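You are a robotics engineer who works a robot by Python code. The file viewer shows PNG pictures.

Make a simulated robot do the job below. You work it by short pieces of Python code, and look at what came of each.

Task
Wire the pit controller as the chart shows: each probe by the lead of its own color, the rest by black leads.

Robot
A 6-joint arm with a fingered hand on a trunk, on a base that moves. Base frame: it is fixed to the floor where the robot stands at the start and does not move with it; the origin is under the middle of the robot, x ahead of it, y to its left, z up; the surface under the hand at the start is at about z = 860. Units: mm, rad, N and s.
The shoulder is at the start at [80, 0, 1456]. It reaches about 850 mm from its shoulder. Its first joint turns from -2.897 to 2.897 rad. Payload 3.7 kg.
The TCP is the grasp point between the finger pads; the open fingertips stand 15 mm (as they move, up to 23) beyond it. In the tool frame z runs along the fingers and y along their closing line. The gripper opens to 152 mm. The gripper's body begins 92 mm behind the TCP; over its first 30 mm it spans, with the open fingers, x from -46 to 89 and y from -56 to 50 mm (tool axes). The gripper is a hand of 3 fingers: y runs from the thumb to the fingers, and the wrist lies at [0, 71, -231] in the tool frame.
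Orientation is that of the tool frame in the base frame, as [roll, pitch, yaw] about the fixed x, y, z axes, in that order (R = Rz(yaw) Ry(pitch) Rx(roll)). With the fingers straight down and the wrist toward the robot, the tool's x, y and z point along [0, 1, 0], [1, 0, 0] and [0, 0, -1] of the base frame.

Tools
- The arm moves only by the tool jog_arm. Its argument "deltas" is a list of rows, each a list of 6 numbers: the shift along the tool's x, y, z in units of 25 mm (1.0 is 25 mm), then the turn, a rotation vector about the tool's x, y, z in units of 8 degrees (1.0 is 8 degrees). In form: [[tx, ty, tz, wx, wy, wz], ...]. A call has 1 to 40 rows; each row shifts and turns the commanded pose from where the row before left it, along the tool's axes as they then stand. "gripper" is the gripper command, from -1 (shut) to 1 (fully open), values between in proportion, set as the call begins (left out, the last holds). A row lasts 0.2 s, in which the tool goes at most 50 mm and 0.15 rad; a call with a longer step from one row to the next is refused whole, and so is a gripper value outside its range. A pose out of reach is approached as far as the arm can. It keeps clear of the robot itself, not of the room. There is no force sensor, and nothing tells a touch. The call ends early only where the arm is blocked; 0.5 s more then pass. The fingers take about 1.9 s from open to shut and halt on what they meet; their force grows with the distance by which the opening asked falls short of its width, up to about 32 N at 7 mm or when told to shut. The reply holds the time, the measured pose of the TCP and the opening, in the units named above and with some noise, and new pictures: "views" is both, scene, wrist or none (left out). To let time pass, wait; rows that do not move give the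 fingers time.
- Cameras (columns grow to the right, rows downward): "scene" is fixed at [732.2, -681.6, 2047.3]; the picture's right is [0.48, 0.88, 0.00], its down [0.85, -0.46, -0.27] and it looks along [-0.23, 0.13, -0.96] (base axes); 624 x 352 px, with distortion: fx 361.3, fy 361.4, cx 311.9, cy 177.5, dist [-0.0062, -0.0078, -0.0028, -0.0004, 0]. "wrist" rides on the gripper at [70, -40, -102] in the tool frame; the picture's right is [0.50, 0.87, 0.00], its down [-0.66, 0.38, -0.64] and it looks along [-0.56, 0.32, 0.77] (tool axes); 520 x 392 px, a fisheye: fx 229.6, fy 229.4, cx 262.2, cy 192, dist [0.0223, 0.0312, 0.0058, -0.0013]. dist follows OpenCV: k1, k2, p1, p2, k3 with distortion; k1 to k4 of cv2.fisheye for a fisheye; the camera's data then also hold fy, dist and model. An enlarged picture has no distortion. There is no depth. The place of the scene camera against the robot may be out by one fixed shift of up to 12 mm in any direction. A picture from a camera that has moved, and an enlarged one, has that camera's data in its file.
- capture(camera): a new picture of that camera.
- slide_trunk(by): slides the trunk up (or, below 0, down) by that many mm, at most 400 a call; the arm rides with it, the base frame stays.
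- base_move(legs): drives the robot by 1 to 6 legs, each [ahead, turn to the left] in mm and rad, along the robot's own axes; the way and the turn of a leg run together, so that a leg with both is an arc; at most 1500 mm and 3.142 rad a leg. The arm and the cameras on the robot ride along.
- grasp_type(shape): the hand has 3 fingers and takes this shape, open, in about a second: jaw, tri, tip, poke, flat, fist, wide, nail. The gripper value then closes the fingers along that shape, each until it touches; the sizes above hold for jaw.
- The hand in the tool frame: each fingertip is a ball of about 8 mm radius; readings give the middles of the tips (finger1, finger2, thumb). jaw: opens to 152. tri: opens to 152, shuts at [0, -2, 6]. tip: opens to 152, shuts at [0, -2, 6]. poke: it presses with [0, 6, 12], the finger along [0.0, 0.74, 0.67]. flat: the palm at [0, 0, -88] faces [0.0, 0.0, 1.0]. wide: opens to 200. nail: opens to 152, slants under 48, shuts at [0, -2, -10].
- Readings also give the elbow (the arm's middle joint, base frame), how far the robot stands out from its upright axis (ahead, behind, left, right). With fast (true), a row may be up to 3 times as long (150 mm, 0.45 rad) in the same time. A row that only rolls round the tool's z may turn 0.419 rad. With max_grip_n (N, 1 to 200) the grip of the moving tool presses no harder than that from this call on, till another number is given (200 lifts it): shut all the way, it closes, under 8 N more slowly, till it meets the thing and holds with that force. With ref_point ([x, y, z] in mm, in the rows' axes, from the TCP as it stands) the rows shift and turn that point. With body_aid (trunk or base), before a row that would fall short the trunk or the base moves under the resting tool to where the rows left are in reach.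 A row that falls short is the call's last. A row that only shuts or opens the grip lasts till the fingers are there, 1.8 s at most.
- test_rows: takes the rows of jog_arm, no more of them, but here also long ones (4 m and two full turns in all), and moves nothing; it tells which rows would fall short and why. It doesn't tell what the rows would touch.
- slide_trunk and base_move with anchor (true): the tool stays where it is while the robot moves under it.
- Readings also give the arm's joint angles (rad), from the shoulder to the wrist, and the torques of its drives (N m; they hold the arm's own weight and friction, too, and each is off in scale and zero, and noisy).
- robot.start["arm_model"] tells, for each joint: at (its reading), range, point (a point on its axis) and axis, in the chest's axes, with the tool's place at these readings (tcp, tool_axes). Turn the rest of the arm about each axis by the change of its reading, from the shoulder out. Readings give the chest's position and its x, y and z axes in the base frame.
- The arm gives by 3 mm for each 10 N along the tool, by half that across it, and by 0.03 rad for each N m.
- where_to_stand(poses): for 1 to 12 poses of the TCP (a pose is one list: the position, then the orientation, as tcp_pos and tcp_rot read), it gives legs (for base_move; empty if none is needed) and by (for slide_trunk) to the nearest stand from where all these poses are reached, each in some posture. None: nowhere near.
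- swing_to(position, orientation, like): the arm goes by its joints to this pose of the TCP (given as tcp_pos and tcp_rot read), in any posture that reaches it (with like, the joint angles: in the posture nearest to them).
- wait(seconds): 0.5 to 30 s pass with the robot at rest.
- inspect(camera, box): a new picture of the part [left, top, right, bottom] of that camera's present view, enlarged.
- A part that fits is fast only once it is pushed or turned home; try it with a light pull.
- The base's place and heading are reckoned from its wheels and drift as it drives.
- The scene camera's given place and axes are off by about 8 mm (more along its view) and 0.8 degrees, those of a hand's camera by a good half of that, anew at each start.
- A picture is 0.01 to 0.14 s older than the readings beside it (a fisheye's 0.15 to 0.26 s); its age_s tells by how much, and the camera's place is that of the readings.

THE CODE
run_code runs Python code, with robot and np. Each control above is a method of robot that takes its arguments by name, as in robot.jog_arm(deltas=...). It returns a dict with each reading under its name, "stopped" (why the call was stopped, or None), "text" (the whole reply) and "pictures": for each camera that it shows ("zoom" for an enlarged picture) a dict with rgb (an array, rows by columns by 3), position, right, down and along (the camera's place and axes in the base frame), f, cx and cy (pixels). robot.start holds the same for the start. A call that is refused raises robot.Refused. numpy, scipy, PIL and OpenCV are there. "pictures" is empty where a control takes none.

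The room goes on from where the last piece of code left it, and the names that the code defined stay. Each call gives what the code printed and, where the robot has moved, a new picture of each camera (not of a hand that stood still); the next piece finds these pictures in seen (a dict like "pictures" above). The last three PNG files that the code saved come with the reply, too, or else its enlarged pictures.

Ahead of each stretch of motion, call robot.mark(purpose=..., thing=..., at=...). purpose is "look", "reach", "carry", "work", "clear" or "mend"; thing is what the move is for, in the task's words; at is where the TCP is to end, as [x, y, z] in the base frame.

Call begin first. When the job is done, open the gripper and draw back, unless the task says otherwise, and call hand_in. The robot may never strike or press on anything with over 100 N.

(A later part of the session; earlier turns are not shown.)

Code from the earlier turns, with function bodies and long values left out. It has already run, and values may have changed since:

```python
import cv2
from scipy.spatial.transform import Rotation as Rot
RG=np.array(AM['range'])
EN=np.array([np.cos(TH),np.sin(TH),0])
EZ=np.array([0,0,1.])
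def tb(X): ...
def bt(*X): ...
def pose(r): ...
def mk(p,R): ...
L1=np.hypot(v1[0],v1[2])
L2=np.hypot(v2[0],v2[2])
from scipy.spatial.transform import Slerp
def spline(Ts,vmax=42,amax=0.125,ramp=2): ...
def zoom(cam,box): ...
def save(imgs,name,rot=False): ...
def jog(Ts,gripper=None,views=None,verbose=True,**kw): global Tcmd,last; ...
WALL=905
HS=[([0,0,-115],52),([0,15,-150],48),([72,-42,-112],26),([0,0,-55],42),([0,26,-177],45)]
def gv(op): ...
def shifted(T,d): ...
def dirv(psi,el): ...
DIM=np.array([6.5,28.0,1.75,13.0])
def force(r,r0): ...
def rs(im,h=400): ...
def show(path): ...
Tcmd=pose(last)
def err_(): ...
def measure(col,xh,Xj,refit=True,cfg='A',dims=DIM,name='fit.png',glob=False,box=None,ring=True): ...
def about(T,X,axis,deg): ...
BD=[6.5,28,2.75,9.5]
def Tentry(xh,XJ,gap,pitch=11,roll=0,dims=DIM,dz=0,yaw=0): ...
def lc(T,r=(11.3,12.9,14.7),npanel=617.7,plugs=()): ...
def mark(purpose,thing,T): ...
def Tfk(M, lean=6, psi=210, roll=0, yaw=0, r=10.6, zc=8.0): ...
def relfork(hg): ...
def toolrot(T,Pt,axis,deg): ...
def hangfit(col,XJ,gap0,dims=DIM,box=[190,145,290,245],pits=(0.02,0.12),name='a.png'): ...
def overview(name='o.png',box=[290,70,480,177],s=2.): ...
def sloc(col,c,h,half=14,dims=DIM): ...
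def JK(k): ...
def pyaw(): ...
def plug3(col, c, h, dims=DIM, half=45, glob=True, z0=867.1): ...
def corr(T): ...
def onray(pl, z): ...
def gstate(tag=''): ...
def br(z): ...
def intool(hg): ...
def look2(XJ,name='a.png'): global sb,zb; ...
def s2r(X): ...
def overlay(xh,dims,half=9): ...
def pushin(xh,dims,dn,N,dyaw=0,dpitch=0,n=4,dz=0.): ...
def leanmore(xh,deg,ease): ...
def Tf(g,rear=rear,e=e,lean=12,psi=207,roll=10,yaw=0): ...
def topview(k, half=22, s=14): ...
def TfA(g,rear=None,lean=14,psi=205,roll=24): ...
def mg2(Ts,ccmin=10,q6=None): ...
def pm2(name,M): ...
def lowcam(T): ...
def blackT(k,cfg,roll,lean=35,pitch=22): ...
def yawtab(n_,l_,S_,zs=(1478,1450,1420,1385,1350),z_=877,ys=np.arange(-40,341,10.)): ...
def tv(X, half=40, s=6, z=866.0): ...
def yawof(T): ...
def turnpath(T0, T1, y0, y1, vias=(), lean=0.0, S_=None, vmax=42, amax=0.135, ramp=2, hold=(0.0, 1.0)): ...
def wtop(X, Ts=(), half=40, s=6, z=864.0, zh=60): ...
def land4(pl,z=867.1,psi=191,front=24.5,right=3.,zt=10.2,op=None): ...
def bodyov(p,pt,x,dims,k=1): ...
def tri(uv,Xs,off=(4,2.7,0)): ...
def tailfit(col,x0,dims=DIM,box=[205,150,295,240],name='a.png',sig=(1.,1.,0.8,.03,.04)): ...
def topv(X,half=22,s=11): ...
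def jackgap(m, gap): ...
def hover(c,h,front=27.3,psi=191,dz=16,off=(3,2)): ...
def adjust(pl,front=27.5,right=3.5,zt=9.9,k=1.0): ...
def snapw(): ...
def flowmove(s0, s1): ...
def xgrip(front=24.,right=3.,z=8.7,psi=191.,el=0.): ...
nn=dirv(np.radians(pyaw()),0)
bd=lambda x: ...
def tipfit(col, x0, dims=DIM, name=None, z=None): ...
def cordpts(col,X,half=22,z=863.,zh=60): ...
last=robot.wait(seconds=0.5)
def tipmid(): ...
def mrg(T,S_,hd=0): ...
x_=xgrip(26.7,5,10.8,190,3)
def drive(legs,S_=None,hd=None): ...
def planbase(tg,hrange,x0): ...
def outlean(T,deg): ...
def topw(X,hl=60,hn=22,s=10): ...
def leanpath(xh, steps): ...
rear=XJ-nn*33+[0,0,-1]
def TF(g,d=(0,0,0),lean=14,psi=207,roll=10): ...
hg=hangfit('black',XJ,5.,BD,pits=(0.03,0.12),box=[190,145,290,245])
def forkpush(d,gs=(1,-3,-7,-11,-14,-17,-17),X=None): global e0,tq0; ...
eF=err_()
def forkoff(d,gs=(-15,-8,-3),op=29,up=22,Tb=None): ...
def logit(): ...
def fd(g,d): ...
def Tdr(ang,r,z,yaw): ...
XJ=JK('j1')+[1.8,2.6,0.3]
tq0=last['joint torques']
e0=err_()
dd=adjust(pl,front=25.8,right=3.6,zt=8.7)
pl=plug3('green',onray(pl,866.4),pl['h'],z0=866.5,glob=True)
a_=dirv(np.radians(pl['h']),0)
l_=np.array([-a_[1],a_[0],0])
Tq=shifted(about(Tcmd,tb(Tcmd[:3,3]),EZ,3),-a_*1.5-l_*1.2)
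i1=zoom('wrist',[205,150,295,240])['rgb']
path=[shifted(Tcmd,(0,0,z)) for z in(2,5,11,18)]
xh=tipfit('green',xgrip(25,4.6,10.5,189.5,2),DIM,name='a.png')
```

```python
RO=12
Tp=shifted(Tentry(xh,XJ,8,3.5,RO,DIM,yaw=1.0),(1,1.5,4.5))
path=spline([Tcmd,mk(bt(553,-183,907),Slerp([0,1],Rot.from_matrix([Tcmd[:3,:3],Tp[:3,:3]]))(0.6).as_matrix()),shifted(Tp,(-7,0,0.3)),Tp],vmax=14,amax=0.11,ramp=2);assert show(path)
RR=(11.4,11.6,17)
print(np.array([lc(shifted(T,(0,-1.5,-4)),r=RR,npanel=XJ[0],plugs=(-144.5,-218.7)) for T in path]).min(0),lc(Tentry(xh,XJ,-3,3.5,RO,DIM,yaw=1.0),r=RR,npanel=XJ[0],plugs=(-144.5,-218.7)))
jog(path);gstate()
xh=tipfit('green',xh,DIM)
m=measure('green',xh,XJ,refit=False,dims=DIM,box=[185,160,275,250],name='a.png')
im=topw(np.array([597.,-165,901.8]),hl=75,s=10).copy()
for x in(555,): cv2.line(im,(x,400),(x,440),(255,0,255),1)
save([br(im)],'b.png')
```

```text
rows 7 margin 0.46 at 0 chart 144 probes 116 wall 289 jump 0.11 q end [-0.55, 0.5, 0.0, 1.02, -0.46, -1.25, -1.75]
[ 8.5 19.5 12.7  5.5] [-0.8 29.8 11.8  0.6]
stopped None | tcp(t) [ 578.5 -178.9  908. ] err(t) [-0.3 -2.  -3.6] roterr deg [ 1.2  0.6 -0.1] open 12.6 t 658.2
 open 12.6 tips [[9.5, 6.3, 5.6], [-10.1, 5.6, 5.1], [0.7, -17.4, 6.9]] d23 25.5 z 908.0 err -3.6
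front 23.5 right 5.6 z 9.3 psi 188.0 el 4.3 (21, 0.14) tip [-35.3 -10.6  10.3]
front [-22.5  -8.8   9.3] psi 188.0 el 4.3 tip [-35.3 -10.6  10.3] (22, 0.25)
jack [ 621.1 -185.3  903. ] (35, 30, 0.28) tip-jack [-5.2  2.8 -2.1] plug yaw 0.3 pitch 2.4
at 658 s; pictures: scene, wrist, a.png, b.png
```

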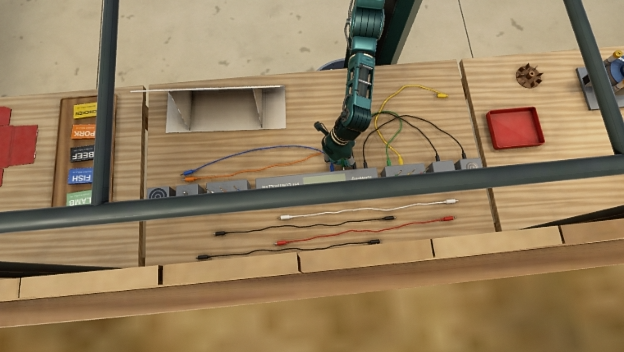

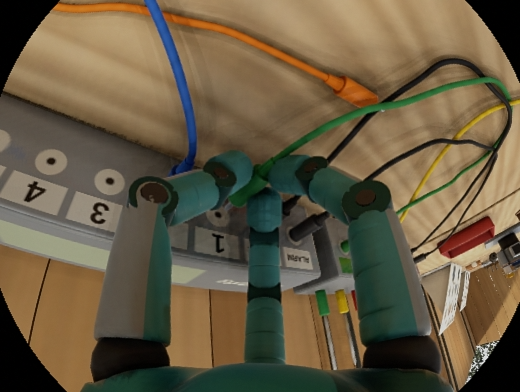

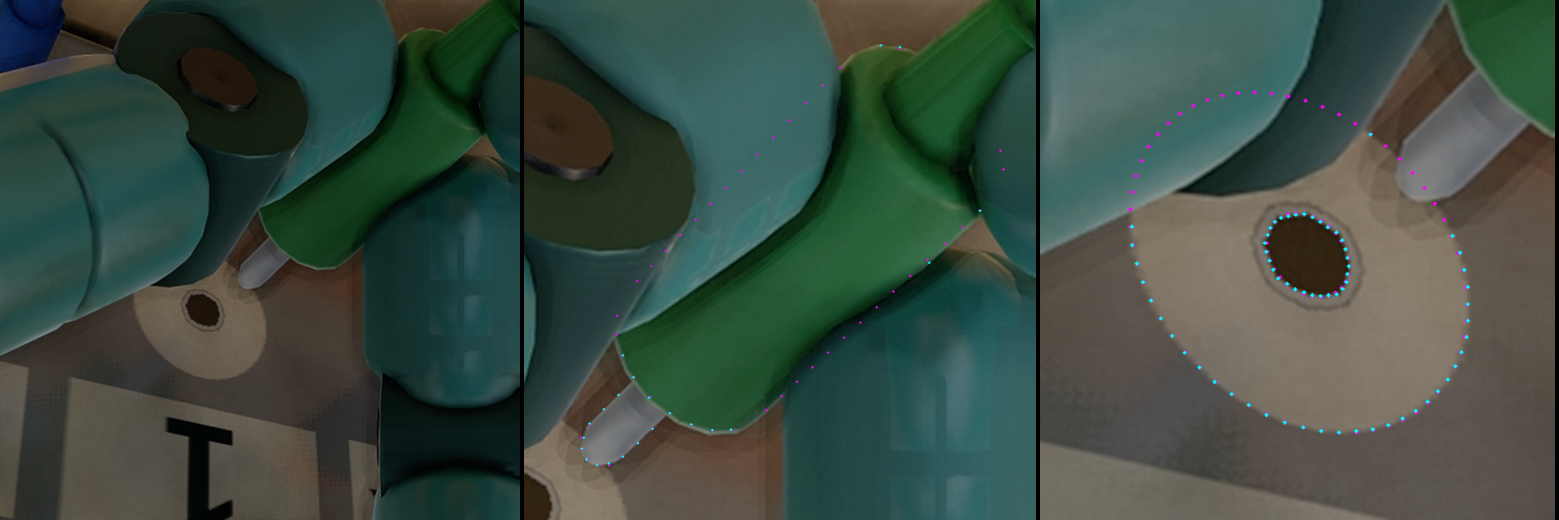

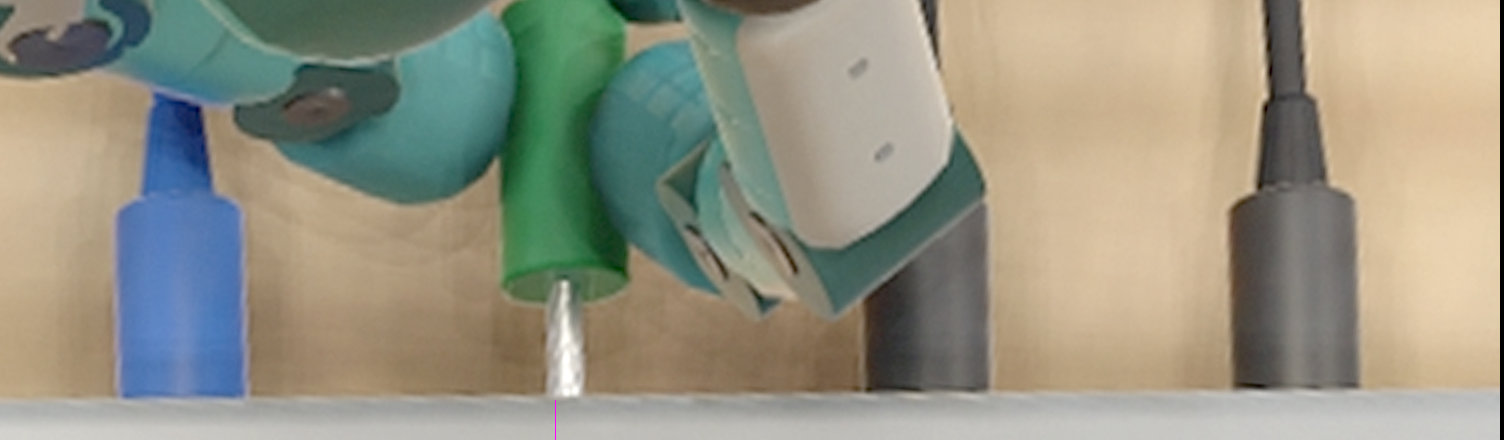

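```python
XJ=jackgap(m,7.5);RO=10
tq0=last['joint torques'];e0=err_()
Ts=[corr(Tentry(xh,XJ+[0,0,dz],g,pit,RO,DIM,yaw=0.8)) for g,pit,dz in((5,3.3,0),(2.8,4,0),(1,4,0),(-1,4,0),(-3,4,0.1),(-4.4,4,0.3))]
mark('work','green lead plug in jack 1',Tentry(xh,XJ,-13,3.6,RO,DIM));assert show(Ts)
jog(Ts)
print('F',force(last,tq0),'err',err_()-e0,lc(pose(last),r=RR,npanel=XJ[0],plugs=(-144.5,-218.7)));gstate()
save([br(zoom('wrist',[195,160,275,240]))[:484],topv(XJ+[-28,0,0])],'a.png')
```

```text
ray [ 0.7  0.4 -0.5] jack [ 623.5 -184.   901.4] tip-jack [-7.5  1.5 -0.4]
rows 6 margin 0.61 at 5 chart 158 probes 131 wall 280 jump 0.01 q end [-0.58, 0.51, 0.0, 1.0, -0.53, -1.22, -1.69]
stopped None | tcp(t) [ 586.9 -179.4  905.5] err(t) [-3.6 -1.6 -5.5] roterr deg [1.3 0.7 0.2] open 12.6 t 659.8
F [ 5.6 -1.  -3.6] err [-3.4  0.3 -1.9] [ 0.6 28.8 12.5  0.3]
 open 12.6 tips [[9.5, 6.3, 5.6], [-8.6, 4.6, 4.6], [0.7, -17.4, 6.9]] d23 24.0 z 905.5 err -5.5
at 660 s; pictures: scene, wrist, a.png
```

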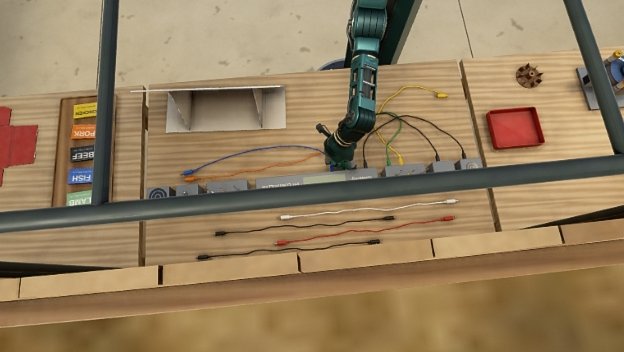

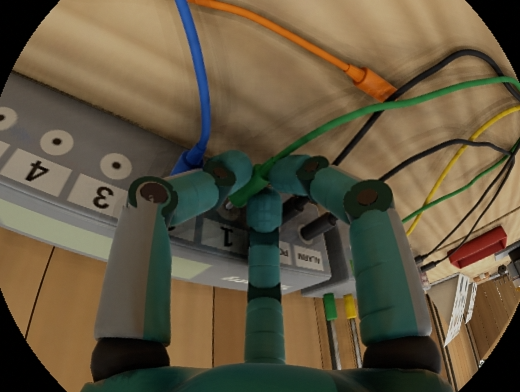

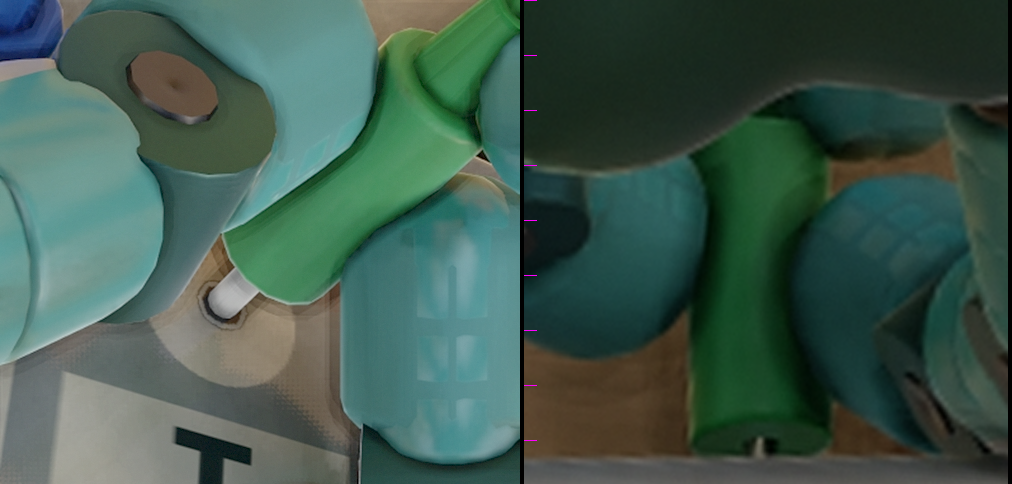

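```python
def leanpath(xh,steps,gb=21):
    Gt=xh[:3]-dirv(*xh[3:5])*gb;ax=np.cross(dirv(xh[3],0),[0,0,1.]);T0=Tcmd.copy()
    sg=1 if tb(toolrot(T0,Gt,ax,5)[:3,2])[0]>tb(T0[:3,2])[0] else -1
    return [shifted(toolrot(T0,Gt,ax,sg*d_),nn*f_+[0,y_,z_]) for d_,f_,y_,z_ in steps]
path=leanpath(xh,((3,0.2,0,0.3),(6,0.9,-0.1,0.6),(9,2.2,-0.2,0.9),(12,4,-0.2,1.2),(13,6,-0.2,1.5),(13,7,-0.2,1.7),(13,7,-0.2,1.7)),gb=18);assert show(path)
jog(path,gripper=gv(7.5),max_grip_n=7)
print('F',force(last,tq0),'err',err_()-e0,lc(pose(last),r=RR,npanel=XJ[0],plugs=(-144.5,-218.7)));gstate()
save([br(zoom('wrist',[195,160,275,240]))[:484],topv(XJ+[-28,0,0])],'a.png')
```

```text
rows 7 margin 0.66 at 0 chart 160 probes 133 wall 284 jump 0.06 q end [-0.57, 0.36, 0.0, 1.18, -0.54, -1.07, -1.56]
stopped None | tcp(t) [ 591.6 -179.6  906.5] err(t) [-4.5 -2.  -4.5] roterr deg [1.1 0.9 0.1] open 12.3 t 661.3
F [ 8.6 -0.9 -1.7] err [-4.2 -0.  -0.9] [ 4.6 29.8 13.8  0.7]
 open 12.3 tips [[9.5, 6.3, 5.6], [-8.6, 4.6, 4.6], [0.7, -17.4, 6.9]] d23 24.0 z 906.5 err -4.5
at 661 s; pictures: scene, wrist, a.png
```

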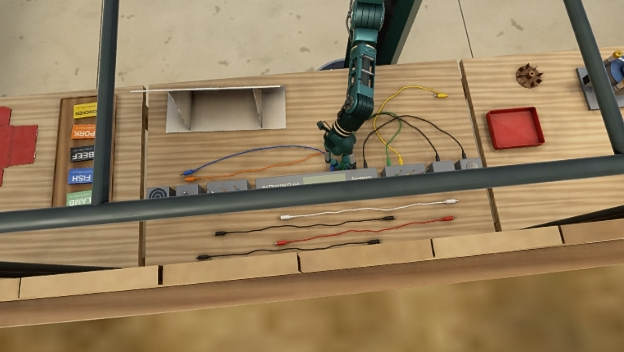

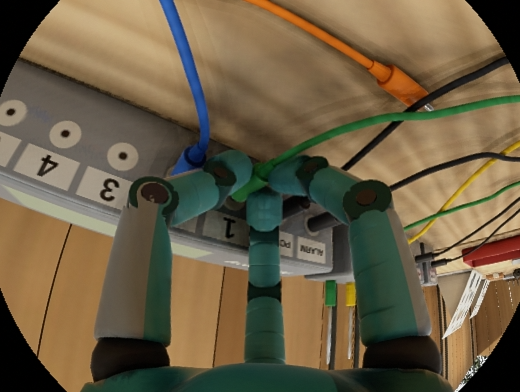

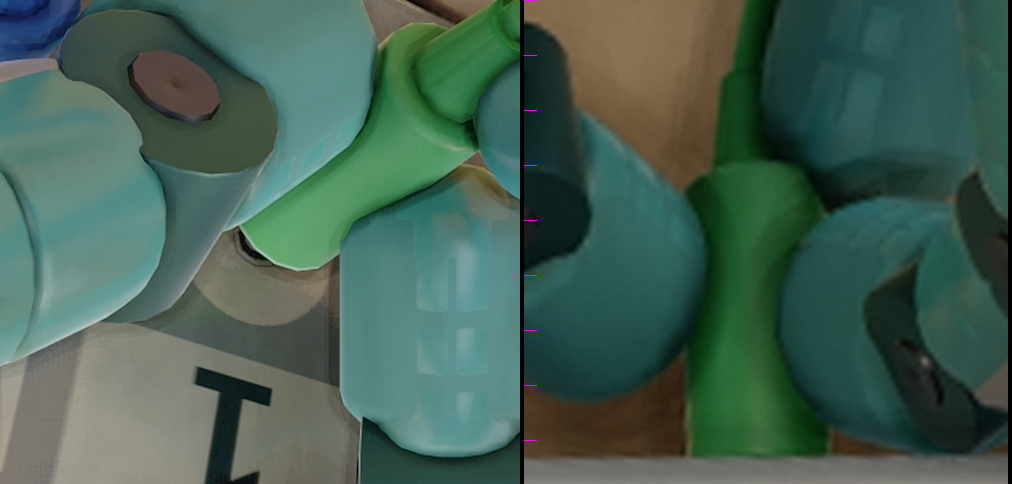

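```python
path=leanpath(xh,((2,2,0,0.3),(4,4.5,0.1,1.0),(5,7.5,0.2,2.0),(5,10,0.3,2.8),(5,10,0.3,2.8)),gb=18);assert show(path)
jog(path,gripper=gv(7.5),max_grip_n=10)
print('F',force(last,tq0),'err',err_()-e0,lc(pose(last),r=RR,npanel=XJ[0],plugs=(-144.5,-218.7)));gstate()
save([br(zoom('wrist',[195,160,275,240]))[:484],topv(XJ+[-28,0,0])],'a.png')
```

```text
rows 5 margin 0.81 at 0 chart 164 probes 131 wall 282 jump 0.03 q end [-0.57, 0.34, 0.0, 1.19, -0.56, -0.99, -1.49]
stopped None | tcp(t) [ 590.4 -176.9  904.6] err(t) [-15.2  -0.   -8.5] roterr deg [1.2 1.8 0. ] open 13.4 t 662.4
F [24.8 -2.9 -5.6] err [-14.9   2.   -4.9] [ 7.7 27.4 11.1  1.5]
 open 13.4 tips [[9.9, 6.1, 4.3], [-6.4, 4.1, 3.9], [0.7, -17.4, 6.9]] d23 22.8 z 904.6 err -8.5
at 662 s; pictures: scene, wrist, a.png
```

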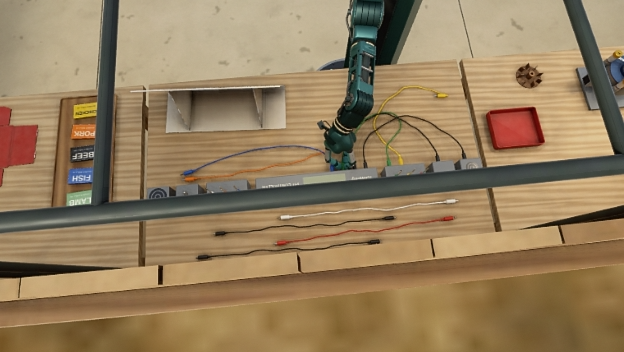

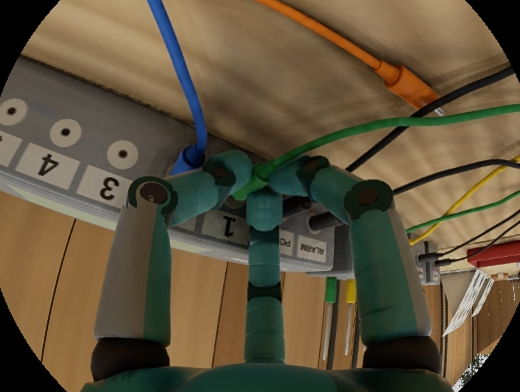

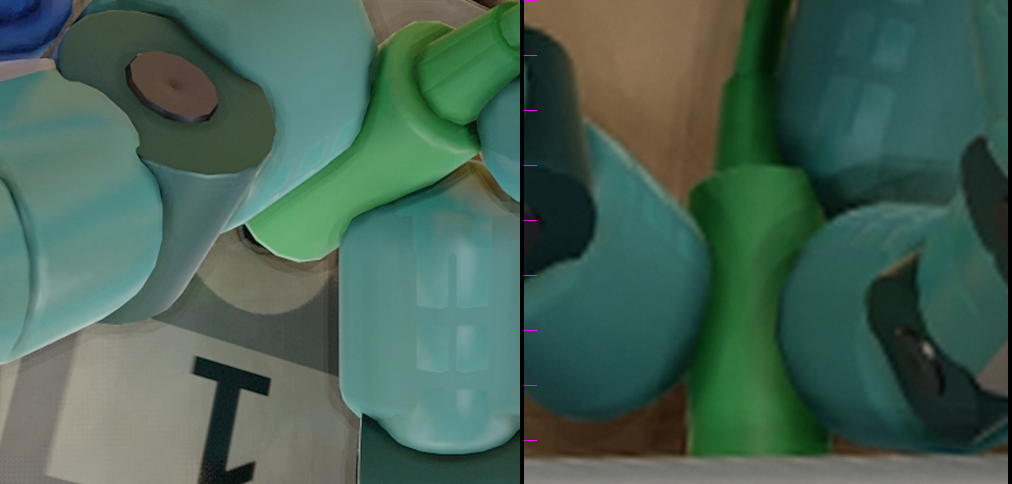

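```python
i0=topw(np.array([590.,-190,901.8]),hl=50,hn=28,s=8)
Gc=tb(Tcmd[:3,:3]@(xh[:3]-dirv(*xh[3:5])*18)+Tcmd[:3,3]);T0=Tcmd.copy()
path=[shifted(about(T0,Gc,EN,-r_),nn*f_+[0,y_,z_]) for r_,f_,y_,z_ in((1.5,-1.5,-0.4,1.2),(3,-2,-0.8,2.4),(3,-1,-0.8,3.4),(3,-1,-0.8,3.4))];assert show(path)
jog(path,gripper=gv(7.5),max_grip_n=10)
print('F',force(last,tq0),'err',err_()-e0,lc(pose(last),r=RR,npanel=XJ[0],plugs=(-144.5,-218.7)));gstate()
save([br(i0),br(topw(np.array([590.,-190,901.8]),hl=50,hn=28,s=8))],'b.png')
save([br(zoom('wrist',[195,160,275,240]))[:484],topv(XJ+[-28,0,0])],'a.png')
```

```text
rows 4 margin 0.79 at 0 chart 167 probes 129 wall 283 jump 0.03 q end [-0.6, 0.34, 0.0, 1.19, -0.63, -1.0, -1.46]
stopped None | tcp(t) [ 596.8 -177.5  909.1] err(t) [-7.9 -0.  -7.1] roterr deg [ 1.6  1.2 -0.1] open 13.5 t 663.3
F [15.2 -3.9 -3.8] err [-7.6  2.  -3.6] [ 2.3 31.6 12.6  4.6]
 open 13.5 tips [[9.2, 5.4, 4.5], [-6.4, 3.2, 3.9], [0.2, -18.2, 7.5]] d23 22.7 z 909.1 err -7.1
at 663 s; pictures: scene, wrist, b.png, a.png
```

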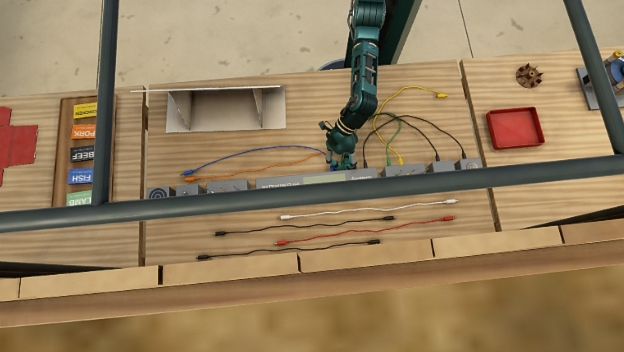

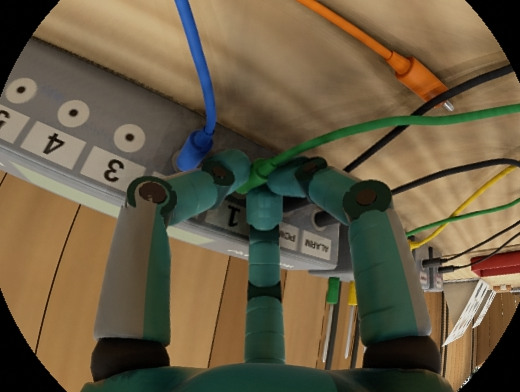

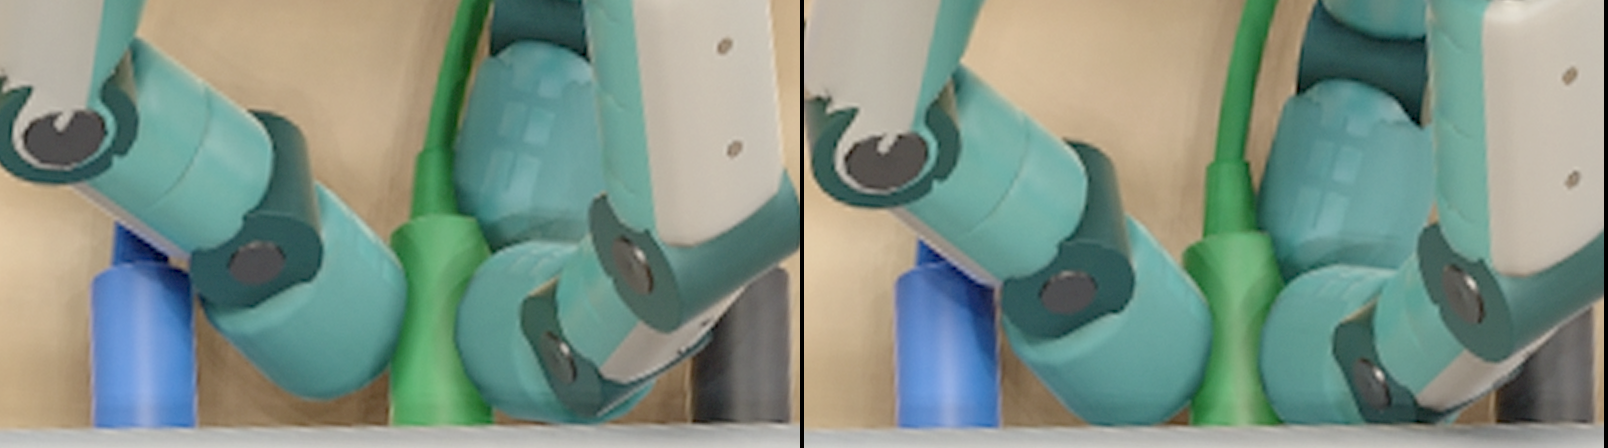

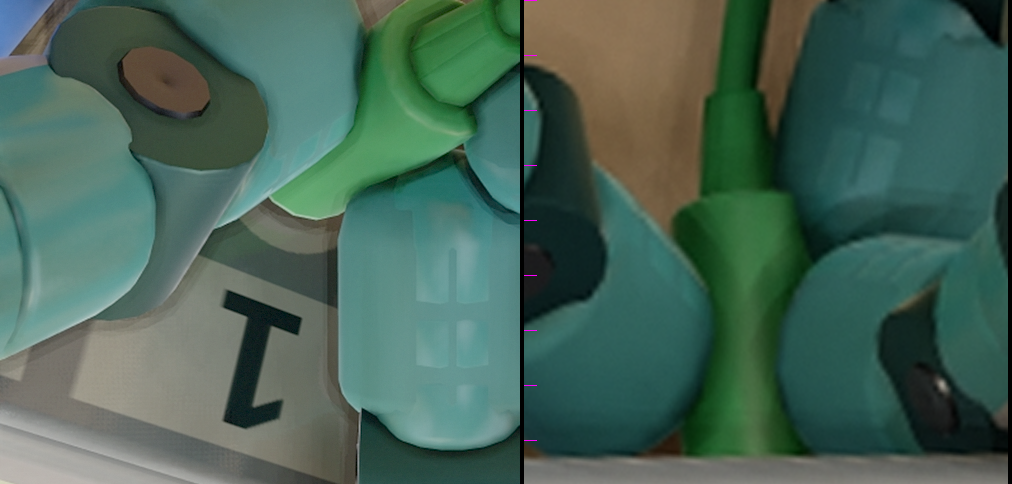

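```python
def toFork(col,gap,dims=DIM,roll=8,op=23,plugs=(),ease=((4,0.8,0),(1,0.6,-0.6)),lean=14,psi=207):
    global rear,eF,TF,hg
    Te=shifted(pose(last),-e0);Te[:3,:3]=Tcmd[:3,:3]
    rear=XJ-nn*(28+gap)+[0,0,-0.8];eF=e0.copy()
    def TF(g,d=(0,0,0)): return shifted(Tfk(rear-nn*(7+g)+[0,0,0.3],lean,psi,roll,pyaw(),r=12.3),np.array(d)-eF)
    jog([shifted(Te,x) for x in ease],gripper=gv(7.5),verbose=False)
    T1=shifted(Te,(0,0.3,0));path=[Tcmd.copy(),T1]+spline([T1,shifted(Te,(-7,0.3,0.3)),TF(9)],vmax=7,amax=0.1,ramp=1);assert show(path)
    print(np.array([lc(shifted(T_,e0),r=[op/2+7.6]*3,npanel=XJ[0],plugs=plugs) for T_ in path]).T)
    jog(path,gripper=gv(op))
    hg=hangfit(col,XJ,gap+1,dims,pits=(0.02,0.1),box=[190,145,290,245]);relfork(hg);print(XJ,tipmid())
    save([topv(XJ+[-28,0,0])],'b.png')
toFork('green',3.6,plugs=(-144.5,-218.7),roll=6,op=22)
```

```text
rows 9 margin 0.85 at 0 chart 145 probes 130 wall 290 jump 0.11 q end [-0.56, 0.29, 0.0, 1.3, -0.49, -0.99, -1.99]
[[-2.5 -1.4  1.6  7.2 12.5 17.4 22.1 26.4 28.3]
 [27.9 28.5 28.7 28.9 29.1 29.2 29.2 28.9 28.7]
 [ 8.8  9.3  9.4  9.1  8.3  8.5 10.7 13.9 15.7]
 [ 4.2  4.6  5.1  6.2  7.1  7.8  8.1  8.2  8.1]]
stopped None | tcp(t) [ 567.3 -185.7  906.1] err(t) [-0.9 -1.9 -4.6] roterr deg [ 1.1  0.3 -0.1] open 20.9 t 666.9
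hole [ 623.1 -183.9  900.4] gap 5.6 yaw 2.4 pitch 1.0 rear [ 589.5 -185.3  899.8] (18, 0.02)
pair vs rear face: axial -11.5 left 0.6 up 0.9 pair [ 578.  -185.2  900.5]
[ 623.5 -184.   901.4] [ 578.6 -185.3  902.2]
at 669 s; pictures: scene, wrist, a.png, b.png
```

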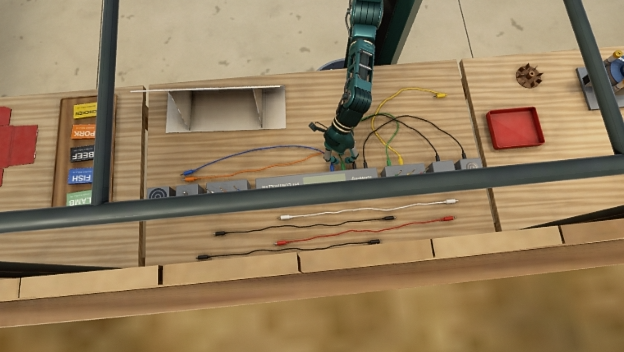

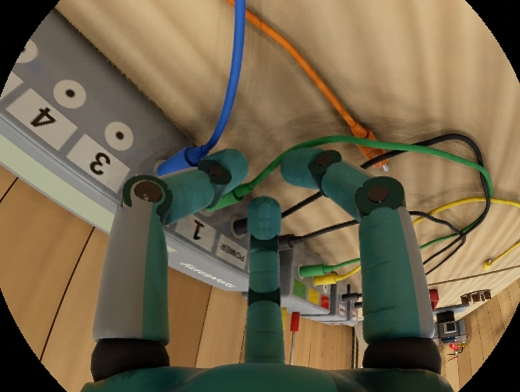

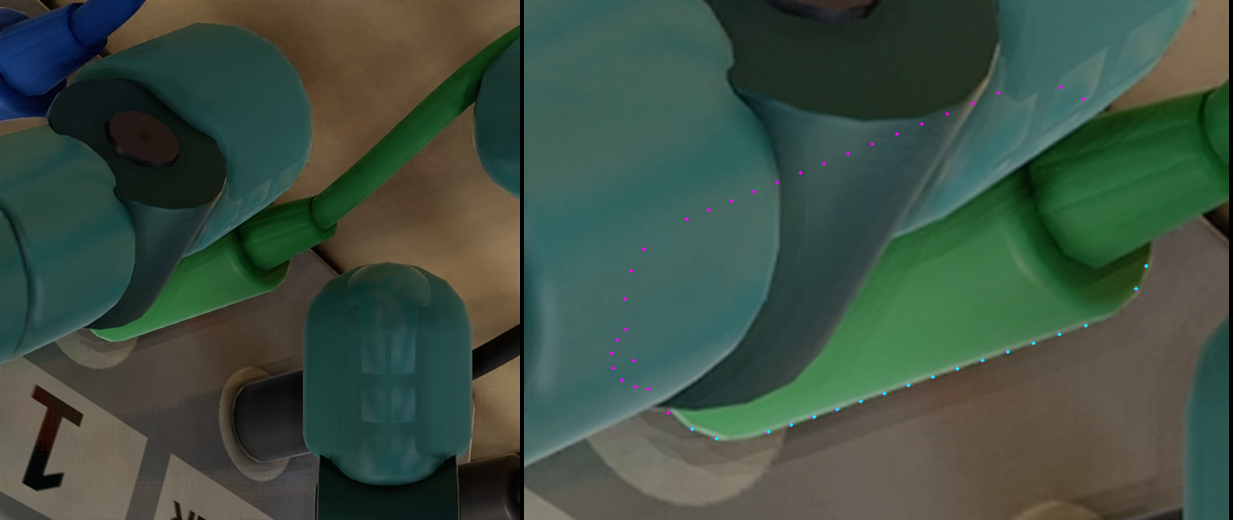

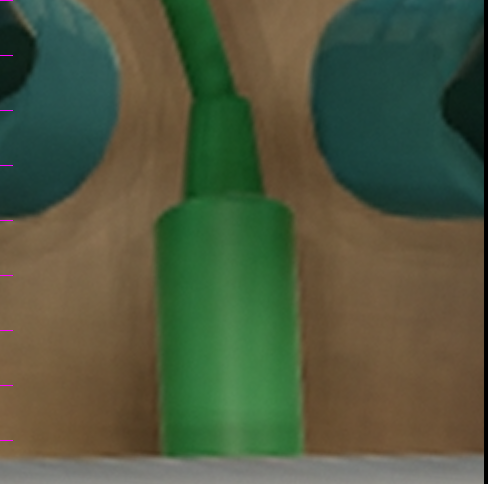

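```python
eF=err_();d=np.array([0,0.6,-1.7])
save([forkpush(d,(1,-3,-7,-11,-14,-16,-16))],'a.png')
```

```text
rows 7 margin 0.79 at 5 chart 152 probes 134 wall 282 jump 0.02 q end [-0.57, 0.38, 0.0, 1.18, -0.51, -0.97, -1.95]
F [7.3 0.2 1.5] err [-4.7 -1.1 -2.7] tips [ 578.8 -183.8  902.2] [ 597.  -184.1  902.5] [[16.4, 8.4, 9.1], [-13.2, 7.9, 6.6], [0.5, -14.2, 6.7]]
at 676 s; pictures: scene, wrist, a.png
```

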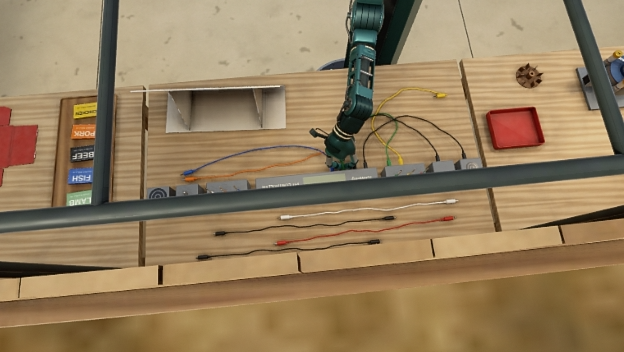

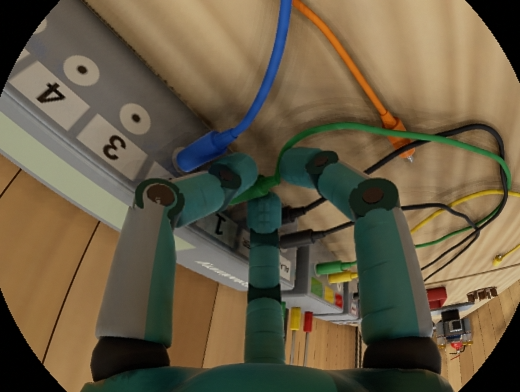

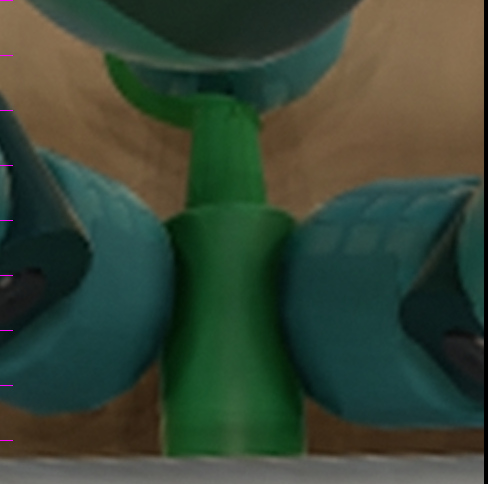

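```python
def forkpush(d,gs=(1,-3,-7,-11,-14,-17,-17),X=None,op=5,g0=5):
    global tq0,e0
    jog([TF(g0+2,d),TF(g0+0.5,d),TF(g0,d)],gripper=gv(op),max_grip_n=20,verbose=False)
    tq0=last['joint torques'];e0=err_();t0=tipmid();print(last['fingertips'],last['clock'])
    path=[TF(g,fd(g,d)) for g in gs];assert show(path)
    jog(path,gripper=gv(op),verbose=False)
    print('F',force(last,tq0),'err',err_()-e0,'tips',t0,tipmid(),last['fingertips'],last['clock']);return topv((XJ if X is None else X)+[-28,0,0])
mark('mend','green lead plug in jack 1',TF(-3,d))
jog([TF(-12,fd(-12,d)),TF(-10,fd(-10,d))],gripper=gv(21),verbose=False)
jog([TF(-9,fd(-9,d)),TF(-3,d),TF(3,d),TF(6,d)],gripper=gv(21),verbose=False);print(last['clock'])
save([forkpush(d,(1,-3,-7,-11,-14,-16,-16),g0=4)],'a.png')
```

```text
678.4
[[6.8, 4.3, 4.1], [-6.9, 3.8, 2.9], [0.6, -10.0, 5.2]] 680.0
rows 7 margin 0.78 at 5 chart 152 probes 134 wall 282 jump 0.02 q end [-0.57, 0.38, 0.0, 1.17, -0.51, -0.96, -1.95]
F [17.1 -1.3 -2.4] err [-8.2  1.3 -3.2] tips [ 575.5 -186.2  903.2] [ 587.2 -184.4  904. ] [[9.3, 5.9, 6.1], [-6.9, 3.8, 2.9], [0.6, -10.0, 5.2]] 682.0
at 682 s; pictures: scene, wrist, a.png
```

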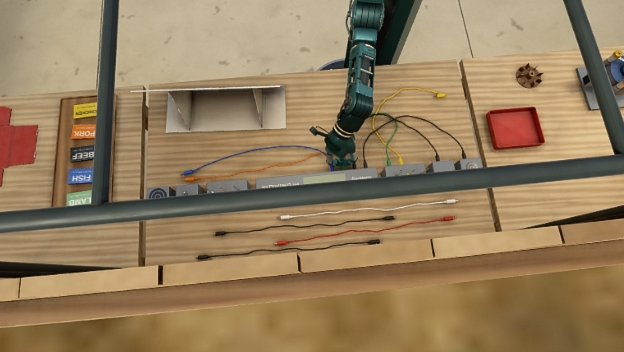

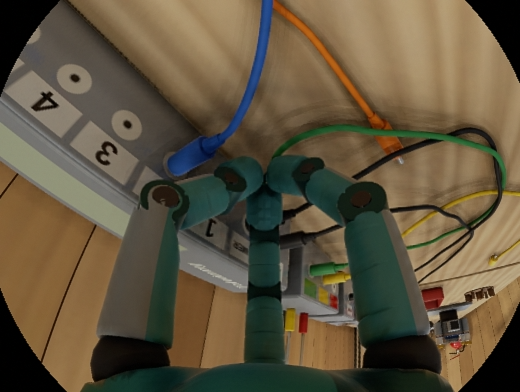

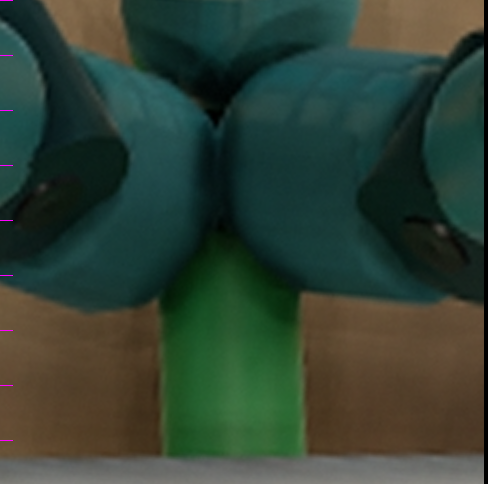

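```python
mark('clear','green lead plug in jack 1',shifted(TF(14,d),(0,0,24)))
forkoff(d,gs=(-11,-6,-3),op=24,up=24)
save([br(topw(np.array([597.,-165,901.8]),hl=75,s=10))],'a.png')
save([tv((520,-260),130,3.0),wtop((510,-220),[],100,3.9,z=863,zh=195)],'b.png')
overview('o.png',box=[130,70,490,270],s=2.5)
```

```text
rows 5 margin 0.85 at 0 chart 134 probes 142 wall 297 jump 0.07 q end [-0.55, 0.28, 0.0, 1.41, -0.46, -1.08, -2.04]
stopped None | tcp(t) [ 563.3 -185.2  930.6] err(t) [-0.6 -1.8 -3.4] roterr deg [ 1.2  0.3 -0.2] open 24.7 t 684.5
at 685 s; pictures: scene, wrist, a.png, b.png, o.png
```

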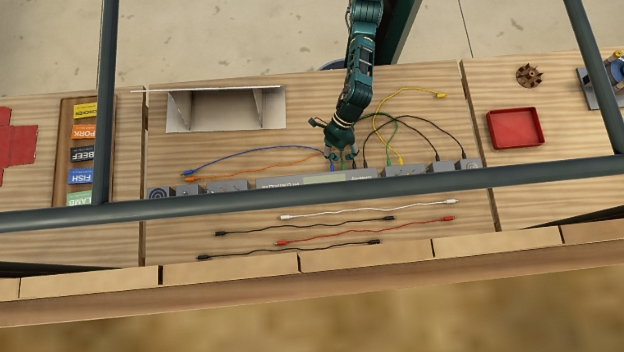

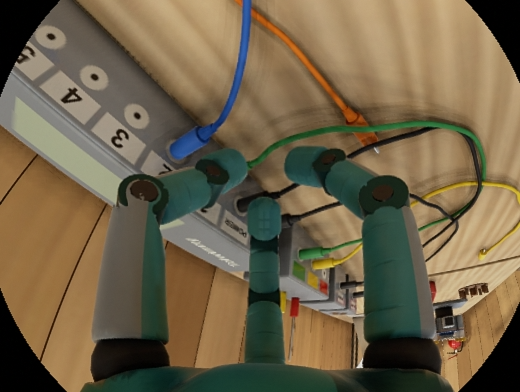

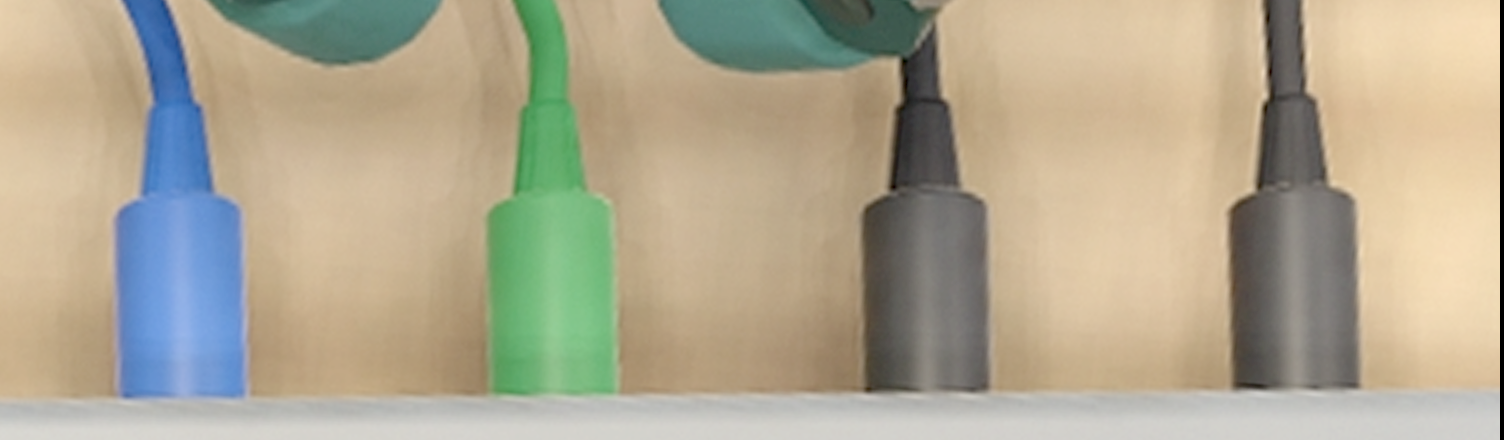

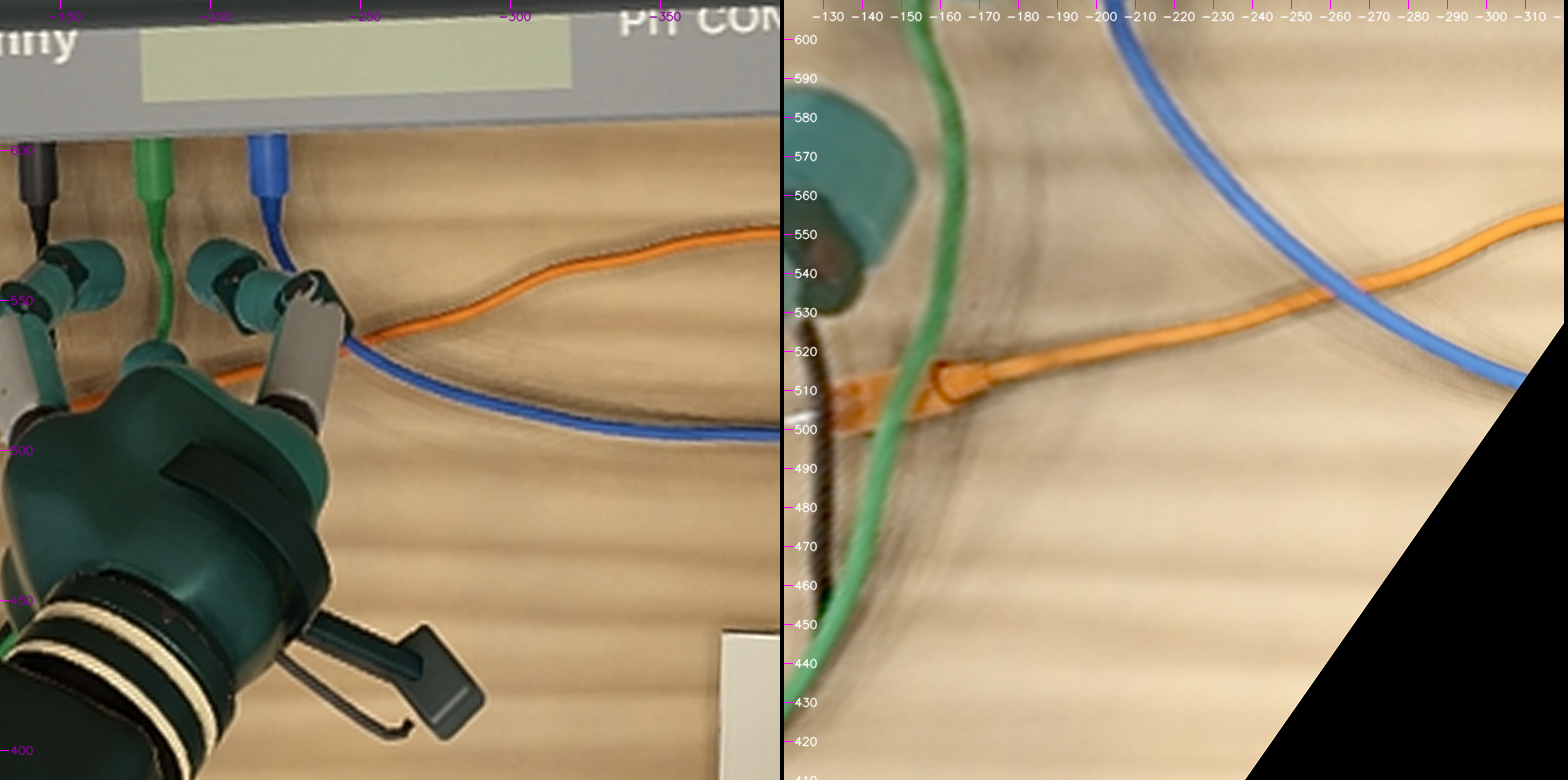

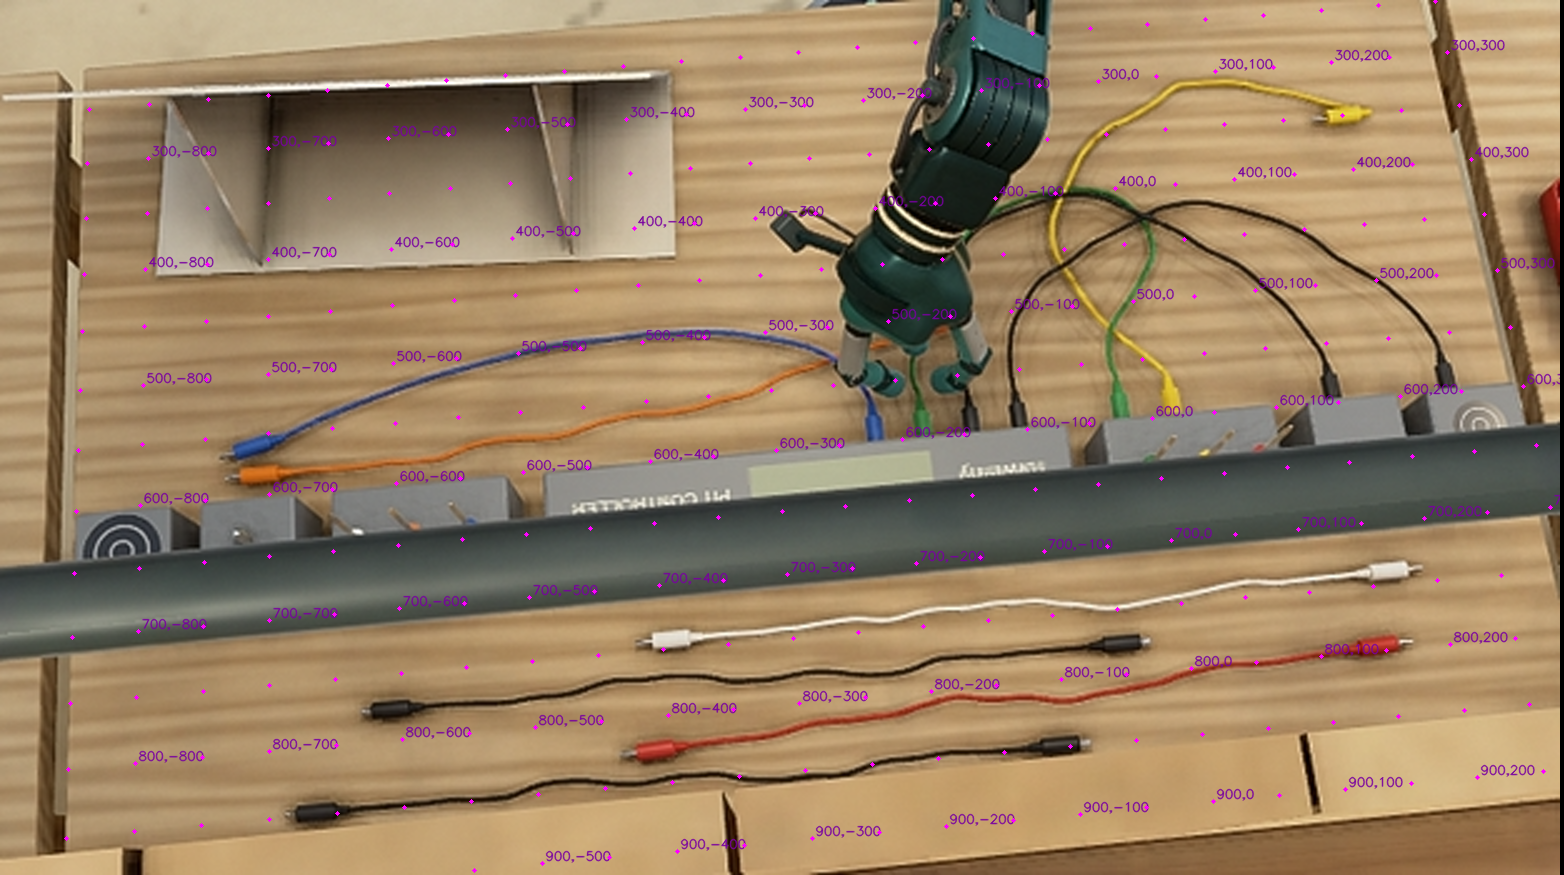

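```python
PL={}
for k,col,c,h,dm in(('blueR','blue',(565,-712),-78,DIM),('orR','orange',(585,-712),-88,DIM),('whL','white',(744,160),92,DIM),('whR','white',(750,-390),-88,DIM),('b3L','black',(781,-53),90,BD),('b3R','black',(785,-608),-90,BD),('redL','red',(799,140),90,DIM),('redR','red',(830,-412),-95,DIM),('b4L','black',(854,-112),88,BD),('b4R','black',(857,-664),-92,BD)):
    try: c_,h_,im=sloc(col,c,h,dims=dm);PL[k]=(c_,h_,im)
    except Exception as e: print(k,e)
save([rs(v[2],120) for v in PL.values()][:5],'a.png');save([rs(v[2],120) for v in PL.values()][5:],'b.png')
print(L1,L2,RG.T,HS,WALL)
for k in('j3','j4','j5','j6','D','F','red','blue','orange','white','Dbox','Fbox'): print(k,JK(k))
```

```text
blue scene centre [ 581.3 -709.3] heading -76.1 (41, 0.11) (region [ 580.7 -708.9] -76.7 )
orange scene centre [ 604.5 -703.4] heading -89.5 (41, 0.24) (region [ 604.4 -702.9] -89.2 )
white scene centre [735.5 167. ] heading 90.5 (41, 0.27) (region [734.9 166.5] 91.3 )
white scene centre [ 754.3 -386.7] heading -89.7 (41, 0.3) (region [ 753.7 -386.3] -89.8 )
black scene centre [778.5 -44.4] heading 90.0 (39, 0.35) (region [777.6 -45.1] 91.3 )
black scene centre [ 794.4 -599.3] heading -89.9 (39, 0.3) (region [ 793.1 -599.1] -93.0 )
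red scene centre [792.6 150.2] heading 93.0 (41, 0.25) (region [792.3 149.2] 94.1 )
red scene centre [ 837.  -402.1] heading -87.1 (41, 0.22) (region [ 837.2 -401.7] -86.6 )
black scene centre [852.1 -98.9] heading 89.9 (38, 0.25) (region [851.2 -99.5] 91.2 )
black scene centre [ 867.2 -654.1] heading -90.3 (40, 0.2) (region [ 865.7 -653.7] -93.2 )
343.157348227357 264.0428984678563 [[-2.9 -1.2  0.   0.  -2.9 -2.  -3. ]
 [ 2.9  2.2  0.   2.6  2.9  1.   3. ]] [([0, 0, -115], 52), ([0, 15, -150], 48), ([72, -42, -112], 26), ([0, 0, -55], 42), ([0, 26, -177], 45)] 905
j3 [ 623.8 -258.5  899.8]
j4 [ 624.8 -295.5  899.8]
j5 [ 625.7 -332.6  899.8]
j6 [ 626.7 -369.7  899.8]
D [ 627.7 -406.7  899.8]
F [ 628.7 -443.8  899.8]
red [615.6  48.9 899.8]
blue [ 630.8 -522.   899.8]
orange [ 631.9 -562.1  899.8]
white [ 632.9 -602.2  899.8]
Dbox [ 635.2 -688.2  899.8]
Fbox [ 637.6 -778.6  899.8]
at 685 s; pictures: a.png, b.png
```

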